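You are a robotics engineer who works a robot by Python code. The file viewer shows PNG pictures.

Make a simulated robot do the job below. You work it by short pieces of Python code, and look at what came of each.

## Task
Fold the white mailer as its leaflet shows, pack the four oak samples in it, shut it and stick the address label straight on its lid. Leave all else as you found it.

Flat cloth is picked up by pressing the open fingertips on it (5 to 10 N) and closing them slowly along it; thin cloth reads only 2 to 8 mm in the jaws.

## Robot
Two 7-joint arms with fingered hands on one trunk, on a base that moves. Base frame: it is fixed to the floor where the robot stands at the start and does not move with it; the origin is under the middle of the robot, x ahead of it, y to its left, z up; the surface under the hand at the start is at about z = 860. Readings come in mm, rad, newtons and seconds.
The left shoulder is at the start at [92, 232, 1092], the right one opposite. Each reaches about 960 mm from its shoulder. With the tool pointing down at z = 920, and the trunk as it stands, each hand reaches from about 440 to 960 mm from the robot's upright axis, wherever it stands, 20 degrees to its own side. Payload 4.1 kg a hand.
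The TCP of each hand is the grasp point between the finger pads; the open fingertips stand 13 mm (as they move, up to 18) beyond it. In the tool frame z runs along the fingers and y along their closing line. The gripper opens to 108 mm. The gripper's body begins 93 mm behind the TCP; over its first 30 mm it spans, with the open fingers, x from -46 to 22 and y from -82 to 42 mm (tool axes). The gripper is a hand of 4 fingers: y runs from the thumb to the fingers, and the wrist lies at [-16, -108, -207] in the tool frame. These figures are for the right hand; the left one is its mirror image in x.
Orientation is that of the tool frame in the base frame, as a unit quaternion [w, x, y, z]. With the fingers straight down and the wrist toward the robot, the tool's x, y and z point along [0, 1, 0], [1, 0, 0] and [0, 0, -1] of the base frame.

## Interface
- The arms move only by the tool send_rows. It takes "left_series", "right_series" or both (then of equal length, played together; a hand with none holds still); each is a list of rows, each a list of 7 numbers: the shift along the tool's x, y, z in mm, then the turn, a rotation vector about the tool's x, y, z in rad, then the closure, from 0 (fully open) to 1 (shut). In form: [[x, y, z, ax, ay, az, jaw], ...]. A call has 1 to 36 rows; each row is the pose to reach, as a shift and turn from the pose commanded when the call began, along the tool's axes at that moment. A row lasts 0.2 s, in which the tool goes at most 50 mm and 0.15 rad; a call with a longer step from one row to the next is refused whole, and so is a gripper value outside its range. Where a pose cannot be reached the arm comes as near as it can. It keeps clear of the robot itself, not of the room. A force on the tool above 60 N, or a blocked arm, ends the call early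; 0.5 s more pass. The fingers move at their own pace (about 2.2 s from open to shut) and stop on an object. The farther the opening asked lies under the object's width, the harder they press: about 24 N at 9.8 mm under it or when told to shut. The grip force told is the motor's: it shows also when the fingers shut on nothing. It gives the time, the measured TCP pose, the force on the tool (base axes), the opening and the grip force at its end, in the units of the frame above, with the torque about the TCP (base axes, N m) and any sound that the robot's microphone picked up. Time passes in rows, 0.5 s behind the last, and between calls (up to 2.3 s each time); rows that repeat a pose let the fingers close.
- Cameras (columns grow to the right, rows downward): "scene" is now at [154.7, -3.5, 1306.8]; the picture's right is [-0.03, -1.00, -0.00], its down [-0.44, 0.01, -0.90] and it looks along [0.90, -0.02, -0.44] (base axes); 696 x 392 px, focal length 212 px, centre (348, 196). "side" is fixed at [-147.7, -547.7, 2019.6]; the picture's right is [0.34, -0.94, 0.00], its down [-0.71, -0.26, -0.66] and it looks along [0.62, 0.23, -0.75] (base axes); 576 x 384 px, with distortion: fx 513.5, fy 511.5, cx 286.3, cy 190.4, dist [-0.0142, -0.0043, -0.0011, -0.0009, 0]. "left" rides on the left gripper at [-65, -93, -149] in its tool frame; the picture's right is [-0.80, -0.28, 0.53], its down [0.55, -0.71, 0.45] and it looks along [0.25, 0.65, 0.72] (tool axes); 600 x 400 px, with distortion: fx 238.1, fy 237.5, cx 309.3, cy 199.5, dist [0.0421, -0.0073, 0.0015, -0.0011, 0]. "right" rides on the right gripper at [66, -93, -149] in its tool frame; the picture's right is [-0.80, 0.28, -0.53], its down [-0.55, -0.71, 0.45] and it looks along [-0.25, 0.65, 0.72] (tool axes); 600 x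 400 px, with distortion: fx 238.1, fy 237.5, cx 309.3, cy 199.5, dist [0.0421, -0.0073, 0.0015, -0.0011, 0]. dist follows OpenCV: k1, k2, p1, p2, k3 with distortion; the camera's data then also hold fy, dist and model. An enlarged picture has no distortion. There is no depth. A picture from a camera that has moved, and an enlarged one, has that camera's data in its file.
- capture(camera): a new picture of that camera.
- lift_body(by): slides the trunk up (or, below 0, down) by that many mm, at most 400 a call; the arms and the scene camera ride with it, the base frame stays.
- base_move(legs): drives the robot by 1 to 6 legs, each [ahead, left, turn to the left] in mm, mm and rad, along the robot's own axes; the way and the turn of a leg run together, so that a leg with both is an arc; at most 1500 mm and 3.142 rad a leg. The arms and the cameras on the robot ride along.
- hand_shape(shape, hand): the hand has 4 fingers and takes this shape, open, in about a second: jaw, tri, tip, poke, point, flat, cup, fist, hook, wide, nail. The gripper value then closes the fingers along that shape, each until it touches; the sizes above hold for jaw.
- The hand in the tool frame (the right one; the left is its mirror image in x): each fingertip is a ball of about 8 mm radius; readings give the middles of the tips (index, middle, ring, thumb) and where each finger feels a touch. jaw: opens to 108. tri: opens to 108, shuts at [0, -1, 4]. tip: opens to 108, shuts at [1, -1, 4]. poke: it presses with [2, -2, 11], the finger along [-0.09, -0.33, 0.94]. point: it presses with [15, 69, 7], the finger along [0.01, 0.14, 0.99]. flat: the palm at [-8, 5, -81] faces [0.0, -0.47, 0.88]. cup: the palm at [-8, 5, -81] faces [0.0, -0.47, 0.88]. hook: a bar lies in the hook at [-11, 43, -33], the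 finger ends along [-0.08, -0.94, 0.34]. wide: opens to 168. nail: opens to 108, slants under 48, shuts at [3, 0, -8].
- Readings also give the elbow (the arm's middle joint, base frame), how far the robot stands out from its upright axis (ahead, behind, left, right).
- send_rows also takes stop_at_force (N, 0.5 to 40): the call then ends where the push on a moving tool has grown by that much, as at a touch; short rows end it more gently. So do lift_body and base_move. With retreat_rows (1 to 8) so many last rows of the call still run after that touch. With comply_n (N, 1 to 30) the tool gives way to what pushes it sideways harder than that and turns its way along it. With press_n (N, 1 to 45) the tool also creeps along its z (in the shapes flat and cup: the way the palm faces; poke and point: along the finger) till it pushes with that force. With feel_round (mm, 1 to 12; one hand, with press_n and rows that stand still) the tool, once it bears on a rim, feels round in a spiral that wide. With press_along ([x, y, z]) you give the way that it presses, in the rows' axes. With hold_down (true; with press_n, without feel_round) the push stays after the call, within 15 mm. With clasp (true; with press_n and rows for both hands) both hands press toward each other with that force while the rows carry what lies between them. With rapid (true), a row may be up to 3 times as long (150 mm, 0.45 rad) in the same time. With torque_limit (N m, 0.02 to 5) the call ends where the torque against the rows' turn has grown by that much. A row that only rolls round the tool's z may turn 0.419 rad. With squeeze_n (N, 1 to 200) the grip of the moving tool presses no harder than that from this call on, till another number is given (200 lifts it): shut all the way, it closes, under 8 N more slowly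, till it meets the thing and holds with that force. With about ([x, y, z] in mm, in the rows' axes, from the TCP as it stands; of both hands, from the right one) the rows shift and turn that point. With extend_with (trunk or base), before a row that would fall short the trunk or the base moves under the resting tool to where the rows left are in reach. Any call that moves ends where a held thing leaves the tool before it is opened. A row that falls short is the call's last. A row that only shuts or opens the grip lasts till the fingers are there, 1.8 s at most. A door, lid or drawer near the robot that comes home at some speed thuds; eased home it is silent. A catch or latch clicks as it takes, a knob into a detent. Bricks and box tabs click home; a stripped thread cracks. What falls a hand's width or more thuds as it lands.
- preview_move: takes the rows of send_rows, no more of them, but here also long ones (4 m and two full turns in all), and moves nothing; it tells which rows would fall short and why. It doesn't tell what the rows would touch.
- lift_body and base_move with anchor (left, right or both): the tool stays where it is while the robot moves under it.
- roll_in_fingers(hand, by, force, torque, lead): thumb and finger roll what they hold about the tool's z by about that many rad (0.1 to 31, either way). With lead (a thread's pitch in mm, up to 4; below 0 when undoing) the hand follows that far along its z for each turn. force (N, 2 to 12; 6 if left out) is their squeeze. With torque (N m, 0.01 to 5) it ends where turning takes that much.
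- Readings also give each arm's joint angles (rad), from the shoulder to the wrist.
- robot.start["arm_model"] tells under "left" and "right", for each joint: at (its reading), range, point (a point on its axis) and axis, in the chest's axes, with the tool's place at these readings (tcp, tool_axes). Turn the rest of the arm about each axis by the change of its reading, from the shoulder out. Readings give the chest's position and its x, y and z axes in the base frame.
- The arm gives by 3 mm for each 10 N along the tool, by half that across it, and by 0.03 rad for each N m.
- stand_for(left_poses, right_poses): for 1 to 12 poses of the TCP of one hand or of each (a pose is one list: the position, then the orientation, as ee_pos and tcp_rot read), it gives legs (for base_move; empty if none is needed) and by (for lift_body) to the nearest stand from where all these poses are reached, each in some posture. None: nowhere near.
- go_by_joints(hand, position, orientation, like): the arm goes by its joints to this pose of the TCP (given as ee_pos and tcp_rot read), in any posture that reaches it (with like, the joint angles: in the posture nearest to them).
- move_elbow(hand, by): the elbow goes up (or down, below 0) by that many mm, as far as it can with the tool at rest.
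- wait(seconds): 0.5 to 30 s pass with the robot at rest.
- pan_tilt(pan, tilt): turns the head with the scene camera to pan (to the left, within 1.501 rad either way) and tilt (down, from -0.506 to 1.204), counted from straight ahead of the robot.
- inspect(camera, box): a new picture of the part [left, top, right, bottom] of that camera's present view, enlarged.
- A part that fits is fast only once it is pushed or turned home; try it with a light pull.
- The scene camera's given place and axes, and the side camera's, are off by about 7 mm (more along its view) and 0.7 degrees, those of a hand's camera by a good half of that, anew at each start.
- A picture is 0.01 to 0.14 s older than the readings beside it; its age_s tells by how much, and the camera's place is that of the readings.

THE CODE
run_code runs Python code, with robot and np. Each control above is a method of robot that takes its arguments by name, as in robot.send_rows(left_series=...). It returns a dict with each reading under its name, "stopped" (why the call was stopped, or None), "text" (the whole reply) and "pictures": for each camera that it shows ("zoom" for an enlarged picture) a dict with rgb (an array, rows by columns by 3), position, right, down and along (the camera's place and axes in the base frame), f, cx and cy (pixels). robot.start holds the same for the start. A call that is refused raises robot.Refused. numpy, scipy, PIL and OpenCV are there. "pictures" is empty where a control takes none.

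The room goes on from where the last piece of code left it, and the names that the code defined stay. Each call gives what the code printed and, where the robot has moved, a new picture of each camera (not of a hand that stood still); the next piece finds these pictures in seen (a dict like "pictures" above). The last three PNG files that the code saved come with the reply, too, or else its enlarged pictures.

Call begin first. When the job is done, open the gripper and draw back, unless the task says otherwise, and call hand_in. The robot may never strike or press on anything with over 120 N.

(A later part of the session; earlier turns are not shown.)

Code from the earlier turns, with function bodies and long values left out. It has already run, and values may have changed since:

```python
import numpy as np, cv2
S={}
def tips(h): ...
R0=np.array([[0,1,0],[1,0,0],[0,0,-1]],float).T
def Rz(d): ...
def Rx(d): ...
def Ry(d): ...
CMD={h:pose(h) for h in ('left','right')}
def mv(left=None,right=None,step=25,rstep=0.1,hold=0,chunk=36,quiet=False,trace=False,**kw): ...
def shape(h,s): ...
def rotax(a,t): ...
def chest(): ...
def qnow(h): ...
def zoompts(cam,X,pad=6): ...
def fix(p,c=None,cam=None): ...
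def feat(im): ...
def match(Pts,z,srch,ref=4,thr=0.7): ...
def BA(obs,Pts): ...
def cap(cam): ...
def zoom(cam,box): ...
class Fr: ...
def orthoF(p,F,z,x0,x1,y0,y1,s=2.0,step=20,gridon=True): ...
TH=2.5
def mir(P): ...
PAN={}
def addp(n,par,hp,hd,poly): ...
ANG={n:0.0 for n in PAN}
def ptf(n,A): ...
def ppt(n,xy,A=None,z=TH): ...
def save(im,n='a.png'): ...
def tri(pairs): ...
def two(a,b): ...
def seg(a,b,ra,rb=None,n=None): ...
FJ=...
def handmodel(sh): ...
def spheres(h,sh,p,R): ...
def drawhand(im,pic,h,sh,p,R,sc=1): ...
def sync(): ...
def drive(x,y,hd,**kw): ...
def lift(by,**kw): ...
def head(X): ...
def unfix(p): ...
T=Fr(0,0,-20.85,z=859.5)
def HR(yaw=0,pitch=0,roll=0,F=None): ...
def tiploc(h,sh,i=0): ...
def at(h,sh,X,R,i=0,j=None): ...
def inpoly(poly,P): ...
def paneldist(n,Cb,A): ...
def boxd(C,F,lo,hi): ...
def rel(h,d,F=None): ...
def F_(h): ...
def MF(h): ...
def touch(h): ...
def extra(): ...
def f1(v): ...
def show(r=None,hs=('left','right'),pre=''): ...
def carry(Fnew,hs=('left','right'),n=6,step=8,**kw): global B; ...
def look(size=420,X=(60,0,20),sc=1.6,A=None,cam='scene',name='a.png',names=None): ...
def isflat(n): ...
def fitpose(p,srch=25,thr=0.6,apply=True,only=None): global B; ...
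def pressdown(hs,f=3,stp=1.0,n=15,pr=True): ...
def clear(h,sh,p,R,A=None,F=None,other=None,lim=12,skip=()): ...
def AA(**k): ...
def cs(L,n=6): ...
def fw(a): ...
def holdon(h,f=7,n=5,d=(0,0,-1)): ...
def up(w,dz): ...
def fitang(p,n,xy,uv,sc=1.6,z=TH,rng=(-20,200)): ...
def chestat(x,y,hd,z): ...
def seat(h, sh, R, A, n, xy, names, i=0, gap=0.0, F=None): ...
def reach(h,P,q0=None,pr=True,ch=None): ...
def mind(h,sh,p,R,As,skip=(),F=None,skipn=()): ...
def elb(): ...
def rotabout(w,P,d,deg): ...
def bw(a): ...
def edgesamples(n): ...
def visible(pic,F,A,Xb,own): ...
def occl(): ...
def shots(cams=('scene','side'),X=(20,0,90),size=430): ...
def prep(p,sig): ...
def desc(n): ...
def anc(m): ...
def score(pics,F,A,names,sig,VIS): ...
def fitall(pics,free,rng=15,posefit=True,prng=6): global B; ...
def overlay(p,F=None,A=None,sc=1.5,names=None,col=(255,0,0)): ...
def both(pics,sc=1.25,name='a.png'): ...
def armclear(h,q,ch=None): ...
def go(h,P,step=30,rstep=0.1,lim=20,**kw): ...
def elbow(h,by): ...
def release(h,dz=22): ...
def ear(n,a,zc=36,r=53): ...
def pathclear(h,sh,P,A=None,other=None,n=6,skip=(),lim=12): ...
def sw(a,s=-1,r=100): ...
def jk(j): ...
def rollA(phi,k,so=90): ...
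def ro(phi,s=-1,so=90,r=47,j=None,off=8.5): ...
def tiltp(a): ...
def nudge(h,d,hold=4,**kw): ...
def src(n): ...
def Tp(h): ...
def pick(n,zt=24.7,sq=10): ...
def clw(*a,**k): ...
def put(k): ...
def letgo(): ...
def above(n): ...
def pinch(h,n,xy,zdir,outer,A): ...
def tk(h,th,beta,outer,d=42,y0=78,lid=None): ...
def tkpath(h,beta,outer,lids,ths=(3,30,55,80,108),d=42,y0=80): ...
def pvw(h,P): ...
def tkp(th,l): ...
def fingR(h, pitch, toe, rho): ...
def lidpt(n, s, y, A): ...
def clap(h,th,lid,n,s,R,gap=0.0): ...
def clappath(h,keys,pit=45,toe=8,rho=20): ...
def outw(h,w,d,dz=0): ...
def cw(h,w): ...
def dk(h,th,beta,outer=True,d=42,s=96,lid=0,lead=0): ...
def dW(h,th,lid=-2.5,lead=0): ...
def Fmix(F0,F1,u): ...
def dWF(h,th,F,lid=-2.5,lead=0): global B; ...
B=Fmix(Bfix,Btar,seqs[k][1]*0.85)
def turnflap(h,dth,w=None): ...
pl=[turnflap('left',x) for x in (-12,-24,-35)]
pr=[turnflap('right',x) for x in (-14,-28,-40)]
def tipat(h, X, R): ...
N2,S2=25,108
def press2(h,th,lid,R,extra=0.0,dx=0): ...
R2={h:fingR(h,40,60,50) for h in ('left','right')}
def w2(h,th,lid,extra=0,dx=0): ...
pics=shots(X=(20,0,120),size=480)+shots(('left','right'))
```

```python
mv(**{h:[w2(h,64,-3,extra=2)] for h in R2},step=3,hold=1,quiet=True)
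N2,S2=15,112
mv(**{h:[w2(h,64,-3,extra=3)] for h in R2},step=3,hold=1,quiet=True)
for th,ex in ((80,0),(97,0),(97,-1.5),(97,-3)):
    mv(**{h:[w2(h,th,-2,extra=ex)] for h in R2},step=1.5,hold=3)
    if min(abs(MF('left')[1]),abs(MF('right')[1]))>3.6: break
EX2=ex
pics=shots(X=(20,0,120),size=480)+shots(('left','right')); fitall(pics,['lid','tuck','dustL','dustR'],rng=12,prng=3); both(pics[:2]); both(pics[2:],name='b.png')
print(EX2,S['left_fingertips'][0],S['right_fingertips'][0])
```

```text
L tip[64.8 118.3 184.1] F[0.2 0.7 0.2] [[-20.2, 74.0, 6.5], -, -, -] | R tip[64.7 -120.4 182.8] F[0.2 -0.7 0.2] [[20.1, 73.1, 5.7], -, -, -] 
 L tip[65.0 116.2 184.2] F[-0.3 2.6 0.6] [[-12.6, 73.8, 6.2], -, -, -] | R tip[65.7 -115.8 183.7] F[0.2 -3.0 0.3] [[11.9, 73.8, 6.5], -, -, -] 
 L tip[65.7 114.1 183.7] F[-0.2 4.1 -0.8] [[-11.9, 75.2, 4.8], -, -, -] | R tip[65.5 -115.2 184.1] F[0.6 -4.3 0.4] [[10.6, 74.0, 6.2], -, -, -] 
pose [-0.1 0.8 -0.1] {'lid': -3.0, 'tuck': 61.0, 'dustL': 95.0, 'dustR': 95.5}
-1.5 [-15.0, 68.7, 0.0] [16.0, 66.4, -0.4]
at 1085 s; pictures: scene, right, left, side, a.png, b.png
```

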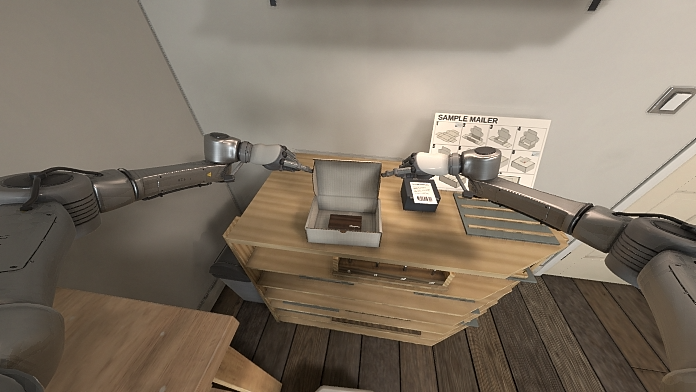

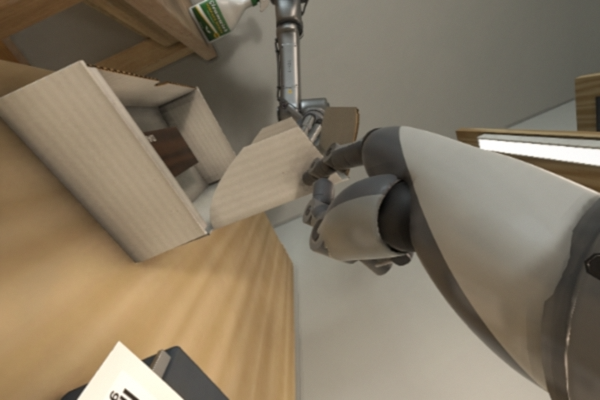

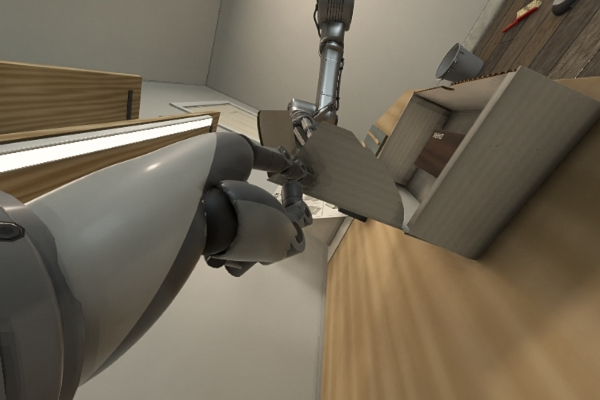

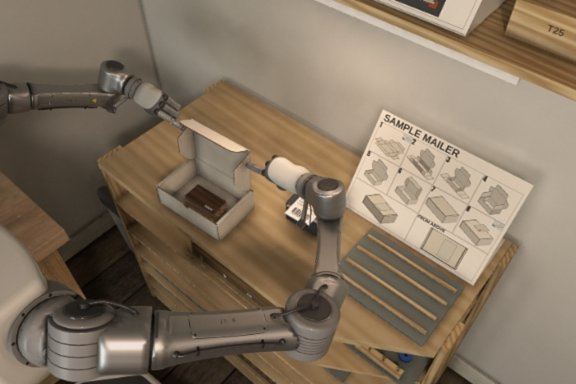

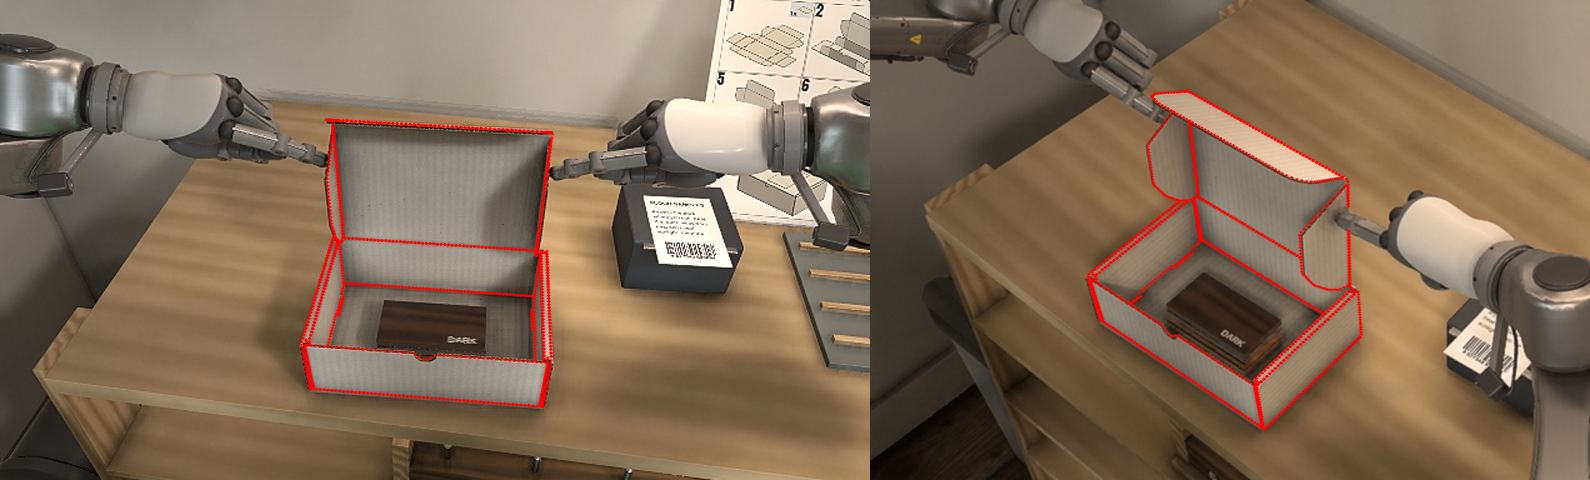

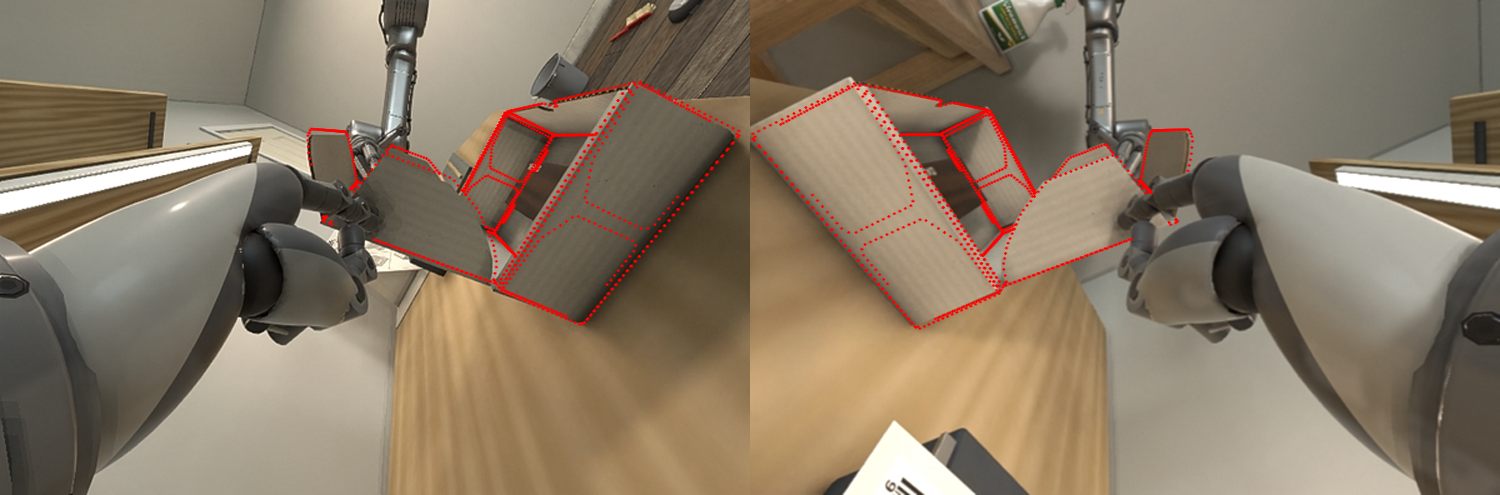

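```python
Barc=B
def hinge():
    Rb,tb=ptf('back',ANG); return B(Rb@PAN['lid']['hp']+tb), B.R@Rb@PAN['lid']['hd']
HG=hinge(); print(np.round(B.inv(HG[0]),1))
X0={h:CMD[h][0]+CMD[h][1]@(tiploc(h,'point')+np.array([0,3,4])) for h in R2}; C0={h:CMD[h] for h in R2}; L0=ANG['lid']
def arcw(h,lid,dx=0):
    Q=rotax(HG[1],np.radians(lid-L0)); X=Q@(X0[h]-HG[0])+HG[0]
    return (C0[h][0]+X-X0[h]+Barc.R@np.array([dx,0,0]),C0[h][1],0.0)
for l in (7,17,29):
    mv(**{h:[arcw(h,x,dx=max(0,x-5)*0.2) for x in (l-5,l)] for h in R2},step=3,hold=2)
ANG['lid']=27
pics=shots(X=(20,0,100),size=420)+shots(('left','right')); fitall(pics,['lid','tuck','dustL','dustR'],rng=10,prng=6); both(pics[:2]); both(pics[2:],name='b.png')
```

```text
[75.1  0.  71.7]
 L tip[46.0 112.6 181.5] F[0.4 4.0 1.0] [[-10.6, 75.7, 4.1], -, -, -] | R tip[46.7 -113.5 180.9] F[0.6 -4.0 0.5] [[11.8, 74.9, 5.4], -, -, -] 
 L tip[29.8 113.1 172.7] F[0.1 2.9 1.1] [[-12.0, 74.3, 5.7], -, -, -] | R tip[31.6 -114.4 176.2] F[0.7 -3.4 0.9] [[11.1, 74.5, 5.7], -, -, -] 
 L tip[12.1 112.6 162.0] F[0.3 0.9 0.3] [[-10.6, 74.7, 6.3], -, -, -] | R tip[13.3 -113.8 163.8] F[0.2 -0.9 0.5] [[11.3, 74.3, 5.1], -, -, -] 
pose [-5.6 0.7 -0.3] {'lid': 22.0, 'tuck': 78.0, 'dustL': 99.0, 'dustR': 95.0}
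at 1092 s; pictures: scene, right, left, side, a.png, b.png
```

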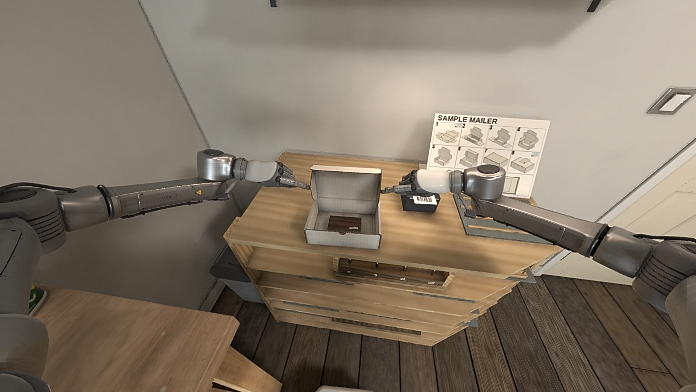

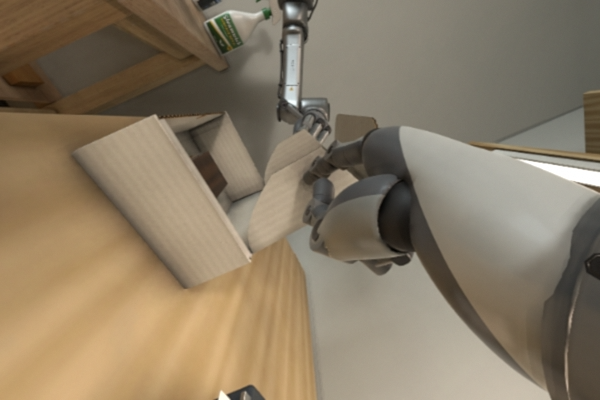

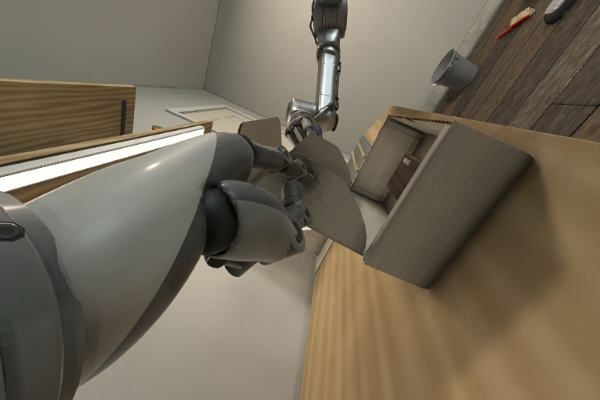

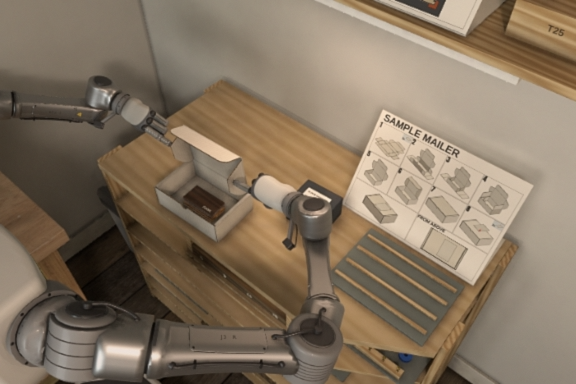

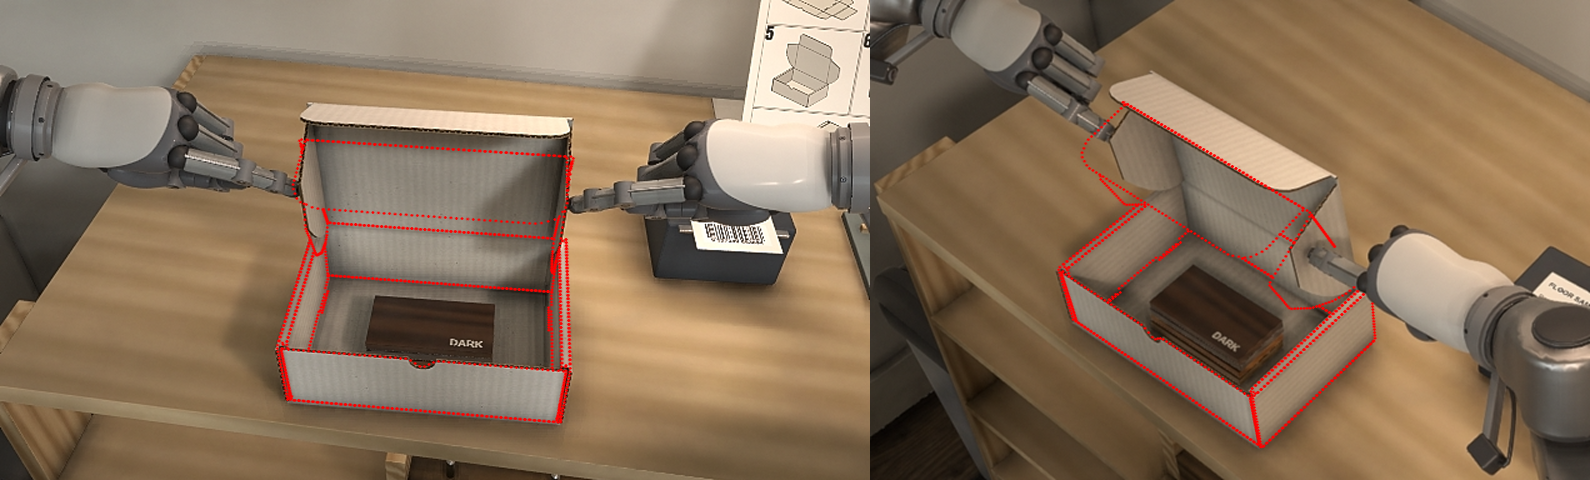

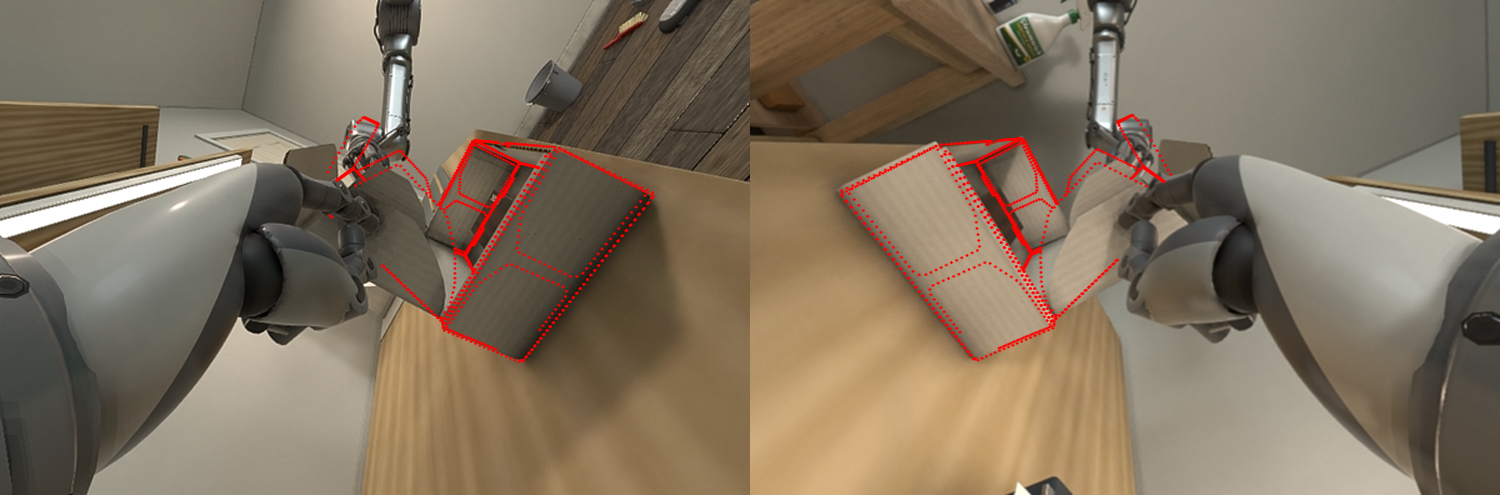

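```python
mv(**{h:[outw(h,CMD[h],35)] for h in R2},step=4,quiet=True)
mv(**{h:[outw(h,CMD[h],90,70)] for h in R2},step=20,quiet=True)
ANG.update(lid=-2,tuck=61,dustL=66,dustR=66)
pics=shots(X=(20,0,120),size=480)+shots(('left','right')); fitall(pics,['lid','tuck','dustL','dustR'],rng=10,prng=5); both(pics[:2])
print(np.round(T.inv(B.o),1),B.yaw-T.yaw)
print([k for k in FJ]); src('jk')
for k in ('jaw0.5','jaw0.6'): print(k,[np.round(tiploc('right',k,i),1).tolist() for i in range(4)])
def corner(h,th,lid,s,yaw,pitch,roll,sh='jaw0.6',gapF=0.0,gapT=0.0):
    sg=-1 if h=='right' else 1; nm='dustR' if h=='right' else 'dustL'; A=AA(dustL=th,dustR=th,lid=lid)
    R=B.R@Ry(-pitch)@Rx(-sg*roll)@Rz(-sg*yaw)@R0
    Rl,tl=ptf('lid',A); Rf,tf=ptf(nm,A); nl=B.R@Rl[:,2]; nf=B.R@Rf[:,2]; sl=B.R@Rl[:,0]
    p=B(lidpt(30,s,sg*125,A))-R@tiploc(h,sh,3)
    for it in range(12):
        C,r,tg=spheres(h,sh,p,R); F_=np.isin(tg,['tip0','tip1','tip2']); T_=tg=='tip3'
        dl=((B(lidpt(-TH/2,0,0,A))-C[F_])@nl-r[F_]).min()-gapF
        df=((B(ppt(nm,(250,sg*130,0),A)[0])-C[T_])@nf-r[T_]).min()-gapT
        ds=s-(p+R@tiploc(h,sh,3)-B(lidpt(0,0,0,A)))@sl
        p=p+np.linalg.solve(np.array([nl,nf,sl]),[dl,df,ds])
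    loc=lambda i:np.round(Rl.T@(B.inv(p+R@tiploc(h,sh,i))-tl)-[145,0,TH/2])
    return (p,R,float(sh[3:])),A,loc(3),loc(0)
for yaw in (35,50):
  for roll in (0,15):
    print('yaw',yaw,'roll',roll)
    for th,lid,pit,s in ((66,-2,5,108),(96,0,5,108),(96,30,20,102),(96,58,40,96)):
        w,A,tl_,il_=corner('right',th,lid,s,yaw,pit,roll)
        print('   ',th,lid,'thumb(s,y,n)',tl_,'index',il_,cs([c_ for c_ in clear('right','jaw0.6',w[0],w[1],A=A,lim=14) if not c_[1].startswith('tip') or c_[2] not in ('lid','dustR')],6))
```

```text
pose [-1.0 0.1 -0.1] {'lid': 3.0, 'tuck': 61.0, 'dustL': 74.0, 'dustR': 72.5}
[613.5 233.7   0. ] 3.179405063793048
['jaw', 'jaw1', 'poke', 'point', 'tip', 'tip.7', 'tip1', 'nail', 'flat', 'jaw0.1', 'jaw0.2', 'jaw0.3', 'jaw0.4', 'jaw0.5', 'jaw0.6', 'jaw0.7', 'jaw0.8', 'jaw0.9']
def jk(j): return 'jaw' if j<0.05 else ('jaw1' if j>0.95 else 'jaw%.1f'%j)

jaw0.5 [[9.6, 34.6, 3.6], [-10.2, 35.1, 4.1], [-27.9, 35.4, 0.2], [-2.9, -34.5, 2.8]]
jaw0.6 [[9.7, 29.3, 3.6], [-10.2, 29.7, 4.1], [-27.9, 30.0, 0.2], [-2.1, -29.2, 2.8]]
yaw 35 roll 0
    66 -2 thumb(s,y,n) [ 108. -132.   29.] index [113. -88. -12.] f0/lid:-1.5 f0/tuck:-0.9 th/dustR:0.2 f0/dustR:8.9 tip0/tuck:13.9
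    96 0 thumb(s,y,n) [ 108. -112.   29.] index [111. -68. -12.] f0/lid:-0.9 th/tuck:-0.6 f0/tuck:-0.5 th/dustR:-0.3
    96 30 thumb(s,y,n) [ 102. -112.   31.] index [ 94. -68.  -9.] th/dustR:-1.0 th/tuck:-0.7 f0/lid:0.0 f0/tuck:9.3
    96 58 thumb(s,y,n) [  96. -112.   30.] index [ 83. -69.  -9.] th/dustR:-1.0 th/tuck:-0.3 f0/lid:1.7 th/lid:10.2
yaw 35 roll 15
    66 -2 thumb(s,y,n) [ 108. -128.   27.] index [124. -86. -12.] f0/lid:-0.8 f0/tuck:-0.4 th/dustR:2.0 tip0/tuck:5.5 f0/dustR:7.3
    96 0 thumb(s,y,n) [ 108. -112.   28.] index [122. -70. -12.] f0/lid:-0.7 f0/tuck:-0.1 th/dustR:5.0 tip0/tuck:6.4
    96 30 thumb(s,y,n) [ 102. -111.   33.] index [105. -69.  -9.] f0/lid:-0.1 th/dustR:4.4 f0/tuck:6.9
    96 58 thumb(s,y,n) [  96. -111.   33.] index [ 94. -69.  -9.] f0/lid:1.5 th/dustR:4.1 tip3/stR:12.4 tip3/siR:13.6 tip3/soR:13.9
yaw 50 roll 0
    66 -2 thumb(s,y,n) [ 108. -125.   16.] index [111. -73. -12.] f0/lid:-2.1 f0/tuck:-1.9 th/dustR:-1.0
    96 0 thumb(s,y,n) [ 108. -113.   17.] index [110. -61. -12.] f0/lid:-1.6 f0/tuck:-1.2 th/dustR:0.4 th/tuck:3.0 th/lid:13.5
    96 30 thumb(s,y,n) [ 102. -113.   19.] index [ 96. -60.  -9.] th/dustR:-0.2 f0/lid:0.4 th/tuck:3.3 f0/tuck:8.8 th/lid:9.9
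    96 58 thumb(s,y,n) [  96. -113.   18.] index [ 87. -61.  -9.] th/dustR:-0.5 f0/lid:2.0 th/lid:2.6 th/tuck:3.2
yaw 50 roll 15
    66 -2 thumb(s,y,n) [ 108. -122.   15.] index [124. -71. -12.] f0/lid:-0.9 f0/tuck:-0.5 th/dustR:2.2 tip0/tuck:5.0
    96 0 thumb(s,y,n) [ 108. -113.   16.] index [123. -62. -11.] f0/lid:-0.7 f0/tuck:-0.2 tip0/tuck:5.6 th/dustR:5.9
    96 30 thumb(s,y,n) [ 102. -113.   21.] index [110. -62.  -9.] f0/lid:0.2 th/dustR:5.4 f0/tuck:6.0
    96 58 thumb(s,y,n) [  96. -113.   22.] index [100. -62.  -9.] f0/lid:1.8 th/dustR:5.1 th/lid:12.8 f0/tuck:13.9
at 1096 s; pictures: scene, right, left, side, a.png
```

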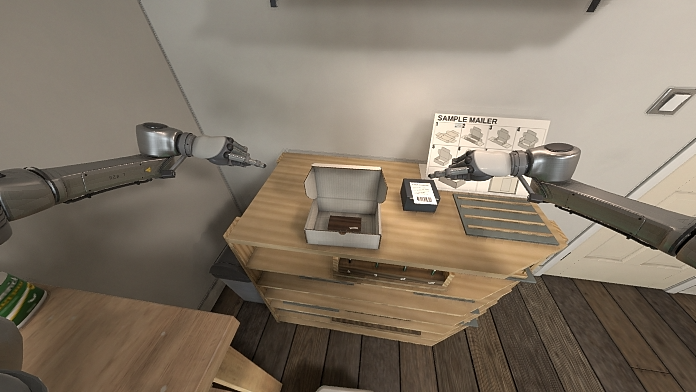

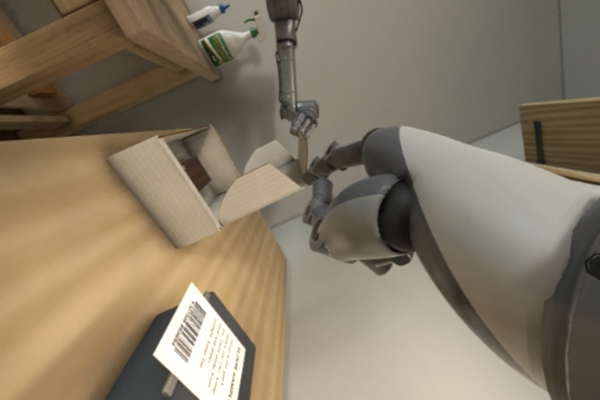

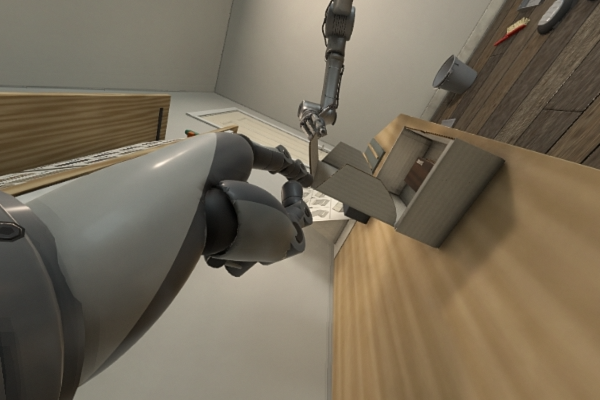

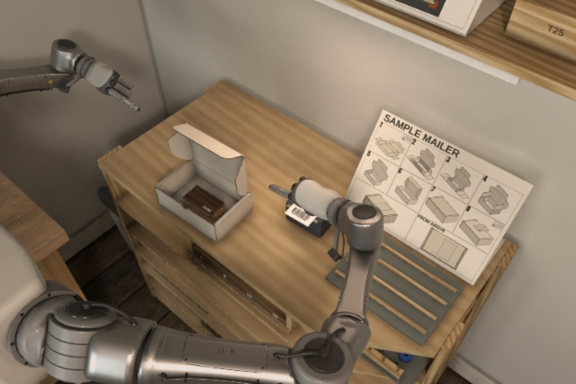

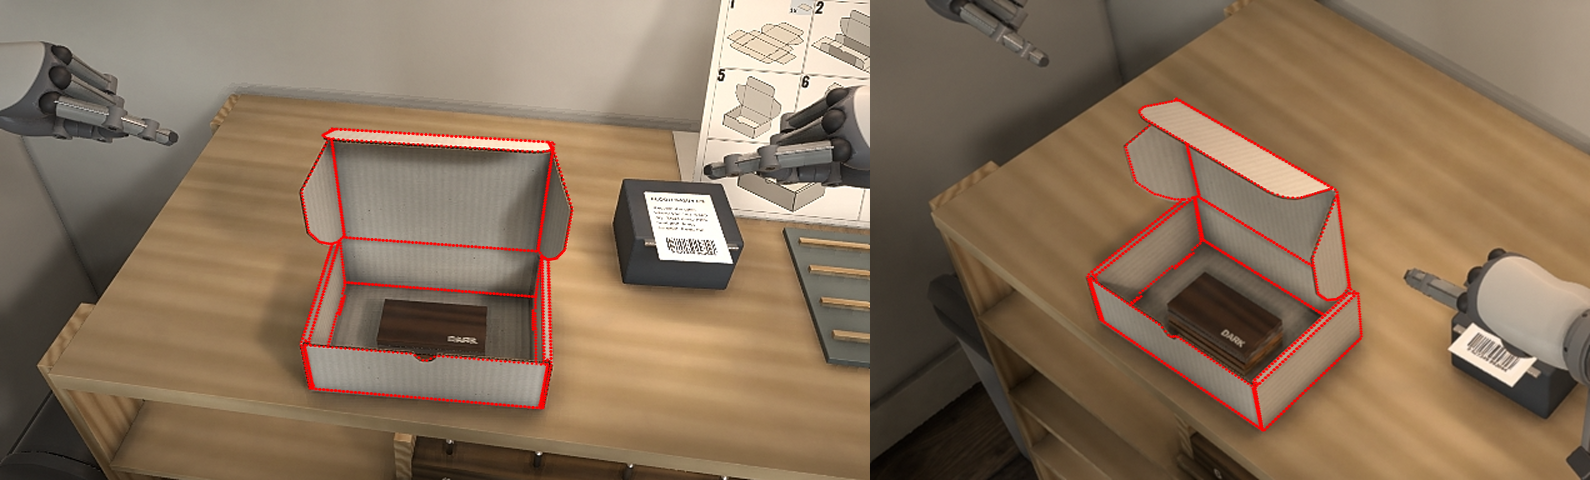

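```python
YW,RO=42,18
def cg(h,th,lid,gapF=0.0,gapT=0.0):
    pit=np.interp(lid,[3,30,58],[-2,20,42]); s=np.interp(lid,[3,58],[110,96])
    return corner(h,th,lid,s,YW,pit,RO,gapF=gapF,gapT=gapT)
CP={}
for h in ('left','right'):
    L=[cg(h,73,3,6,6),cg(h,73,3),cg(h,97,5),cg(h,97,20),cg(h,97,40),cg(h,97,58)]
    w=L[0][0]; pre=(w[0]-70*w[1][:,2],w[1],0.6); CP[h]=(pre,L)
    o=reach(h,[pre]+[l[0] for l in L],pr=False)
    print(h,pvw(h,[pre]+[l[0] for l in L])[:200],np.round(o[0][2],2),np.round(o[-1][2],2),min(armclear(h,x[2]) for x in o))
for k in range(6):
    w,A,tl_,il_=CP['right'][1][k]; wl=CP['left'][1][k][0]
    print('   ',tl_,il_,cs([c_ for c_ in clear('right','jaw0.6',w[0],w[1],A=A,lim=20,other=('left','jaw0.6',wl[0],wl[1])) if not c_[1].startswith('tip') or c_[2] not in ('lid','dustR')],7))
for h in ('left','right'): shape(h,'jaw')
mv(**{h:[(CMD[h][0],CMD[h][1],0.6)] for h in ('left','right')},hold=3,quiet=True)
for h in ('left','right'):
    pre=CP[h][0]; mid=outw(h,pre,50,10)[:2]+(0.6,)
    pathclear(h,'jaw0.6',[mid,pre,CP[h][1][0][0]],lim=20)
```

```text
left every row is in reach [ 1.76  1.19 -2.01  1.54 -0.3   0.48  2.35] [ 0.89  1.22 -1.42  1.97 -1.08 -0.41  2.09] (80.51389551768565, 'spray')
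right every row is in reach [ 1.82  1.06 -2.02  1.58 -0.42  0.35  2.59] [ 1.59  0.9  -2.29  2.01 -0.85 -1.    2.32] (156.29710488394252, 'table')
    [ 110. -128.   21.] [121. -82. -16.] f0/lid:5.5 f0/tuck:8.1 th/dustR:11.2 tip0/tuck:11.6 f0/dustR:14.0
    [ 110. -123.   27.] [121. -78. -10.] f0/lid:-0.5 f0/tuck:2.1 th/dustR:5.5 tip0/tuck:7.2 f0/dustR:13.6
    [ 109. -112.   27.] [120. -66. -10.] f0/lid:-0.5 f0/tuck:2.3 th/dustR:6.2 tip0/tuck:7.8 th/tuck:16.9
    [ 106. -111.   28.] [115. -66.  -9.] f0/lid:-0.4 f0/tuck:4.2 th/dustR:6.0 tip0/tuck:12.5 th/tuck:17.0
    [ 101. -111.   28.] [107. -65.  -9.] f0/lid:0.4 th/dustR:5.9 f0/tuck:7.8 th/tuck:17.5 tip0/tuck:19.8
    [  96. -111.   29.] [100. -65.  -9.] f0/lid:1.1 th/dustR:5.7 f0/tuck:12.4 tip3/stR:16.1 tip3/siR:17.3 tip3/soR:17.5 th/tuck:18.2
  leg 
  leg 
  leg f0/lid:5.5 tip0/lid:6.0 tip3/dustL:6.5 f0/tuck:7.2 tip0/tuck:7.7 th/dustL:11.7
  leg 
  leg 
  leg f0/lid:5.5 tip3/dustR:5.8 tip0/lid:6.0 f0/tuck:7.2 tip0/tuck:7.7 th/dustR:10.9
at 1100 s; pictures: scene, right, left, side
```

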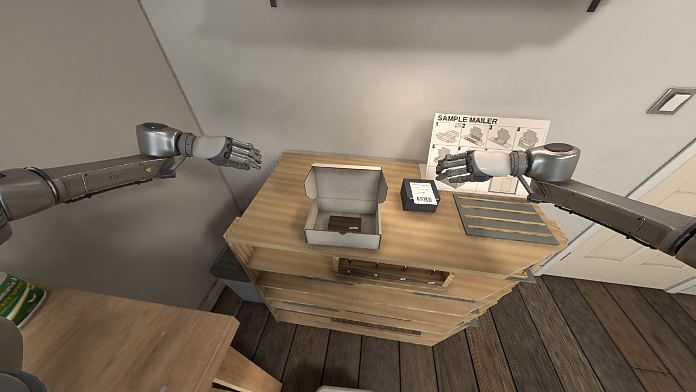

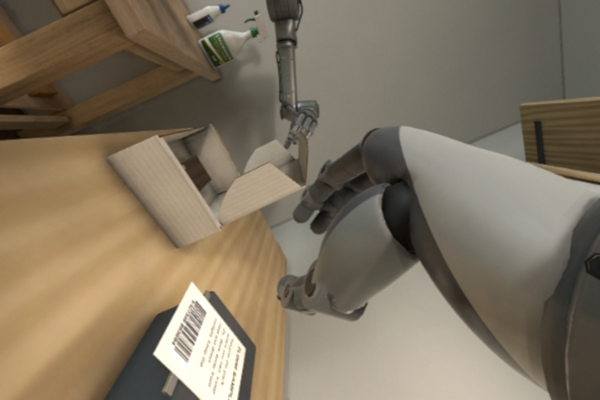

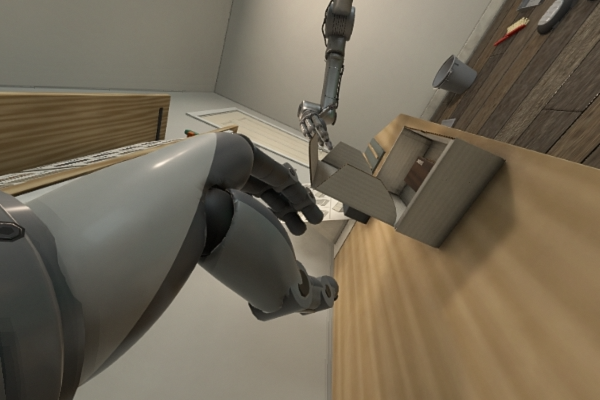

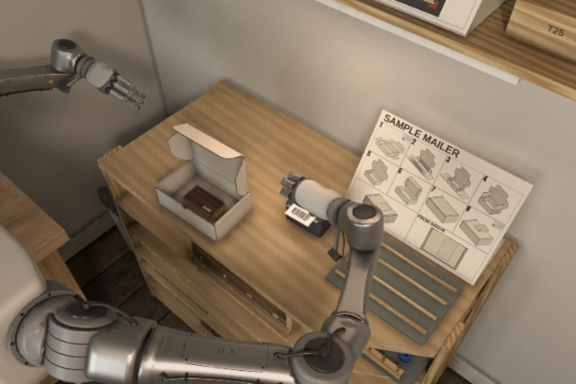

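```python
for h in ('left','right'):
    pre=CP[h][0]; mid=outw(h,pre,50,10)[:2]+(0.6,)
    go(h,[mid,pre],quiet=True); print(h,qnow(h),armclear(h,qnow(h)))
sync()
mv(**{h:[CP[h][1][0][0]] for h in CP},step=8,hold=2,stop_at_force=3)
mv(**{h:[CP[h][1][1][0]] for h in CP},step=2,hold=2)
mv(**{h:[cg(h,85,4)[0],cg(h,97,5)[0]] for h in CP},step=2,hold=3)
for h in CP: print(h,np.round(B.inv(tips(h)),1).tolist())
ANG.update(lid=5,dustL=95,dustR=95)
pics=shots(X=(20,0,120),size=480)+shots(('left','right')); fitall(pics,['lid','tuck','dustL','dustR'],rng=12,prng=4); both(pics[:2]); both(pics[2:],name='b.png')
```

```text
left [ 1.754  1.204 -1.983  1.543 -0.332  0.494  2.365] (203.04918616362693, 'shelf')
right [ 1.815  1.072 -1.988  1.587 -0.483  0.353  2.651] (180.83408599966023, 'shelf')
 L tip[85.5 81.5 191.5] F[-0.0 0.1 -0.1] - w44.1 g0.0 | R tip[87.9 -83.8 194.4] F[-0.1 0.3 -0.2] - w43.8 g0.0 
 L tip[78.9 76.5 189.8] F[0.0 -0.2 0.0] - w44.1 g0.1 | R tip[82.0 -79.6 192.8] F[-0.2 0.1 0.1] - w43.8 g0.0 
 L tip[74.7 64.1 191.3] F[0.1 2.2 -0.2] [-, -, -, [-1.4, -25.2, 5.2]] w44.4 g0.0 | R tip[77.2 -67.9 193.1] F[-0.2 -2.0 1.0] [-, -, -, [1.5, -24.7, 4.9]] w43.5 g0.0 
left [[74.7, 64.1, 191.3], [87.3, 77.7, 187.3], [99.3, 91.0, 186.0], [38.3, 110.0, 178.0]]
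right [[77.2, -67.9, 193.1], [89.3, -80.9, 189.6], [101.7, -93.4, 188.9], [39.9, -112.7, 180.0]]
pose [1.0 -0.1 0.6] {'lid': 5.0, 'tuck': 58.5, 'dustL': 93.0, 'dustR': 93.0}
at 1115 s; pictures: scene, right, left, side, a.png, b.png
```

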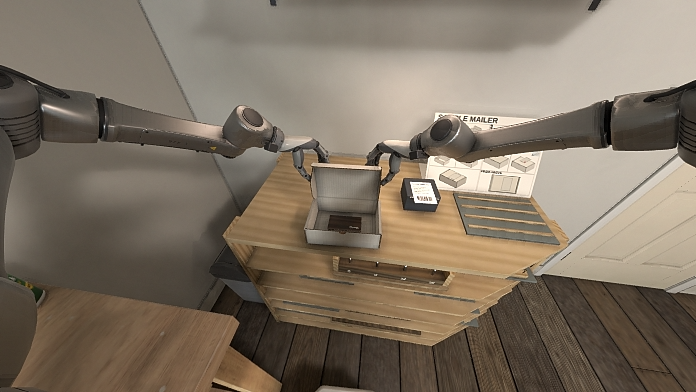

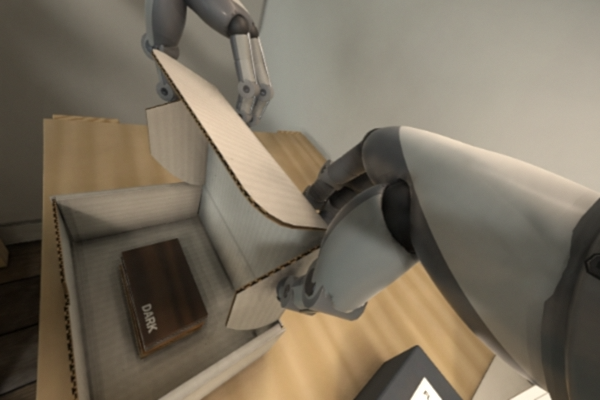

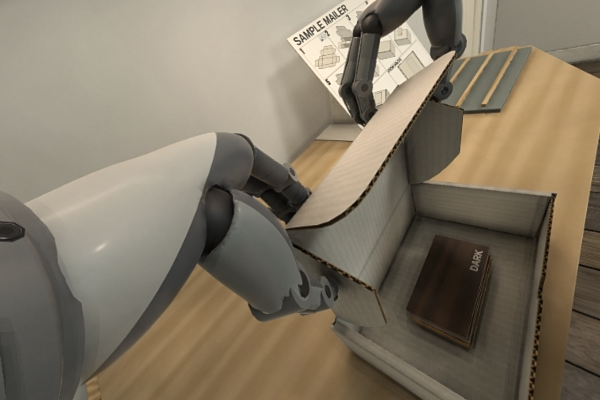

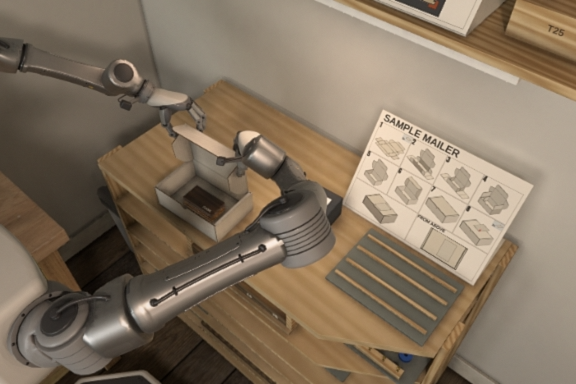

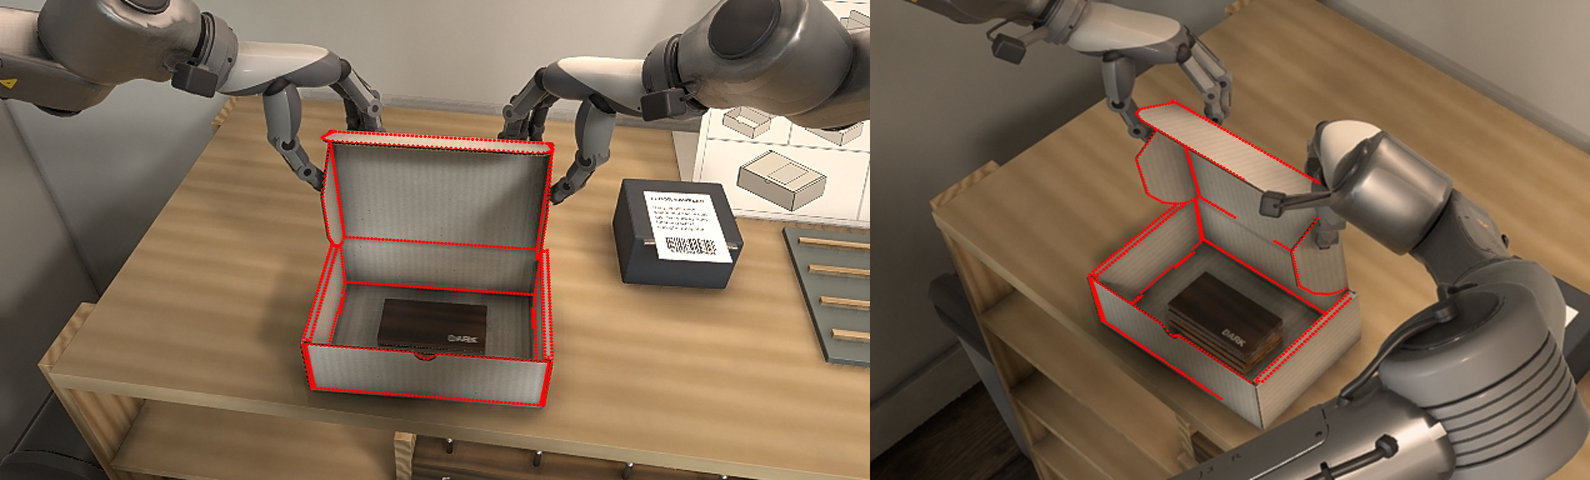

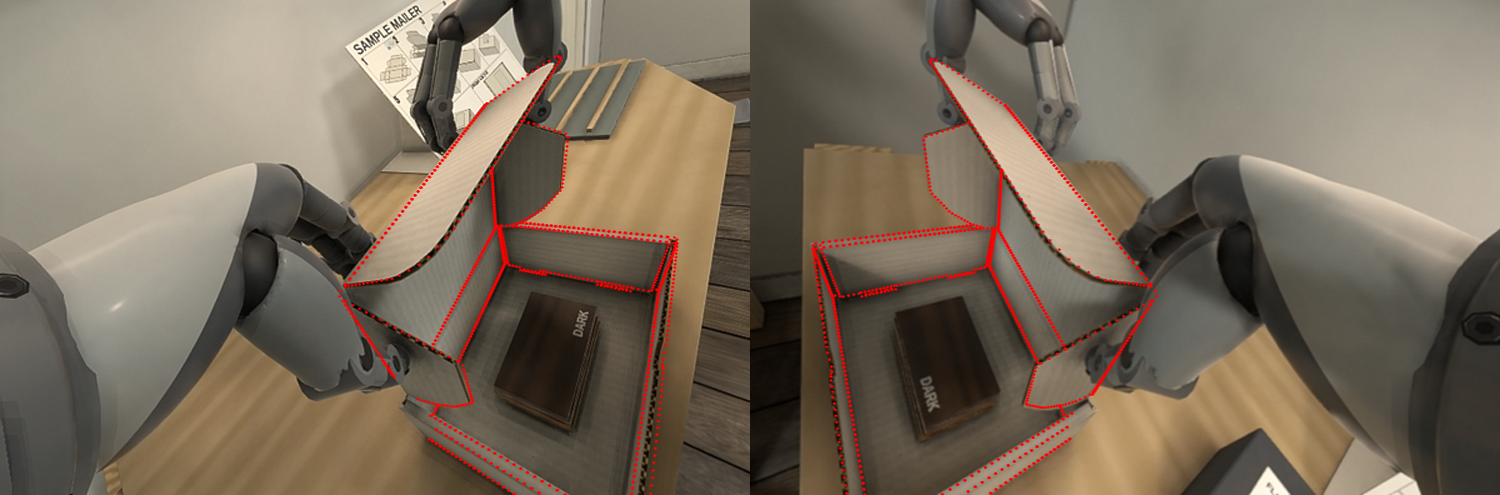

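```python
Barc=B
def cgF(h,th,lid,dx=0):
    global B
    Bs=B; B=Barc
    try:
        w=cg(h,th,lid)[0]; return (w[0]+Barc.R@np.array([dx,0,0]),w[1],w[2])
    finally: B=Bs
for h in CP: print(pvw(h,[cgF(h,100,l) for l in (5,20,32,45,58)])[:200])
for ls in ((6,10,14),(18,22),(26,31)):
    r=mv(**{h:[cgF(h,100,l) for l in ls] for h in CP},step=3,rstep=0.04,hold=2)
    if r['stopped']: break
ANG.update(lid=29)
pics=shots(X=(20,0,100),size=420)+shots(('left','right')); fitall(pics,['lid','tuck','dustL','dustR'],rng=12,prng=6); both(pics[:2]); both(pics[2:],name='b.png')
```

```text
every row is in reach
every row is in reach
 L tip[57.4 63.5 186.5] F[1.0 1.9 1.7] [[-12.8, 24.2, 4.7], -, -, [-1.8, -24.7, 4.2]] w42.8 g0.1 | R tip[58.2 -67.5 187.6] F[-0.5 -1.8 0.9] [-, -, -, [2.3, -24.4, 5.6]] w41.9 g0.0 
 L tip[41.7 62.8 180.0] F[0.9 2.0 1.8] [[-11.8, 24.6, 5.4], -, -, [-1.7, -25.1, 4.8]] w44.9 g0.1 | R tip[43.8 -65.3 182.1] F[-0.5 -1.5 0.6] [-, -, -, [2.2, -25.3, 5.7]] w44.0 g0.1 
 L tip[26.0 63.4 171.2] F[0.9 1.9 2.3] [[-11.7, 24.6, 4.8], -, -, [-2.4, -24.1, 5.2]] w43.5 g0.1 | R tip[28.9 -65.4 171.7] F[-0.5 -2.3 0.9] [-, -, -, [2.3, -25.3, 5.2]] w44.0 g0.0 
pose [-1.9 -0.1 0.5] {'lid': 29.0, 'tuck': 58.0, 'dustL': 96.5, 'dustR': 98.5}
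at 1122 s; pictures: scene, right, left, side, a.png, b.png
```

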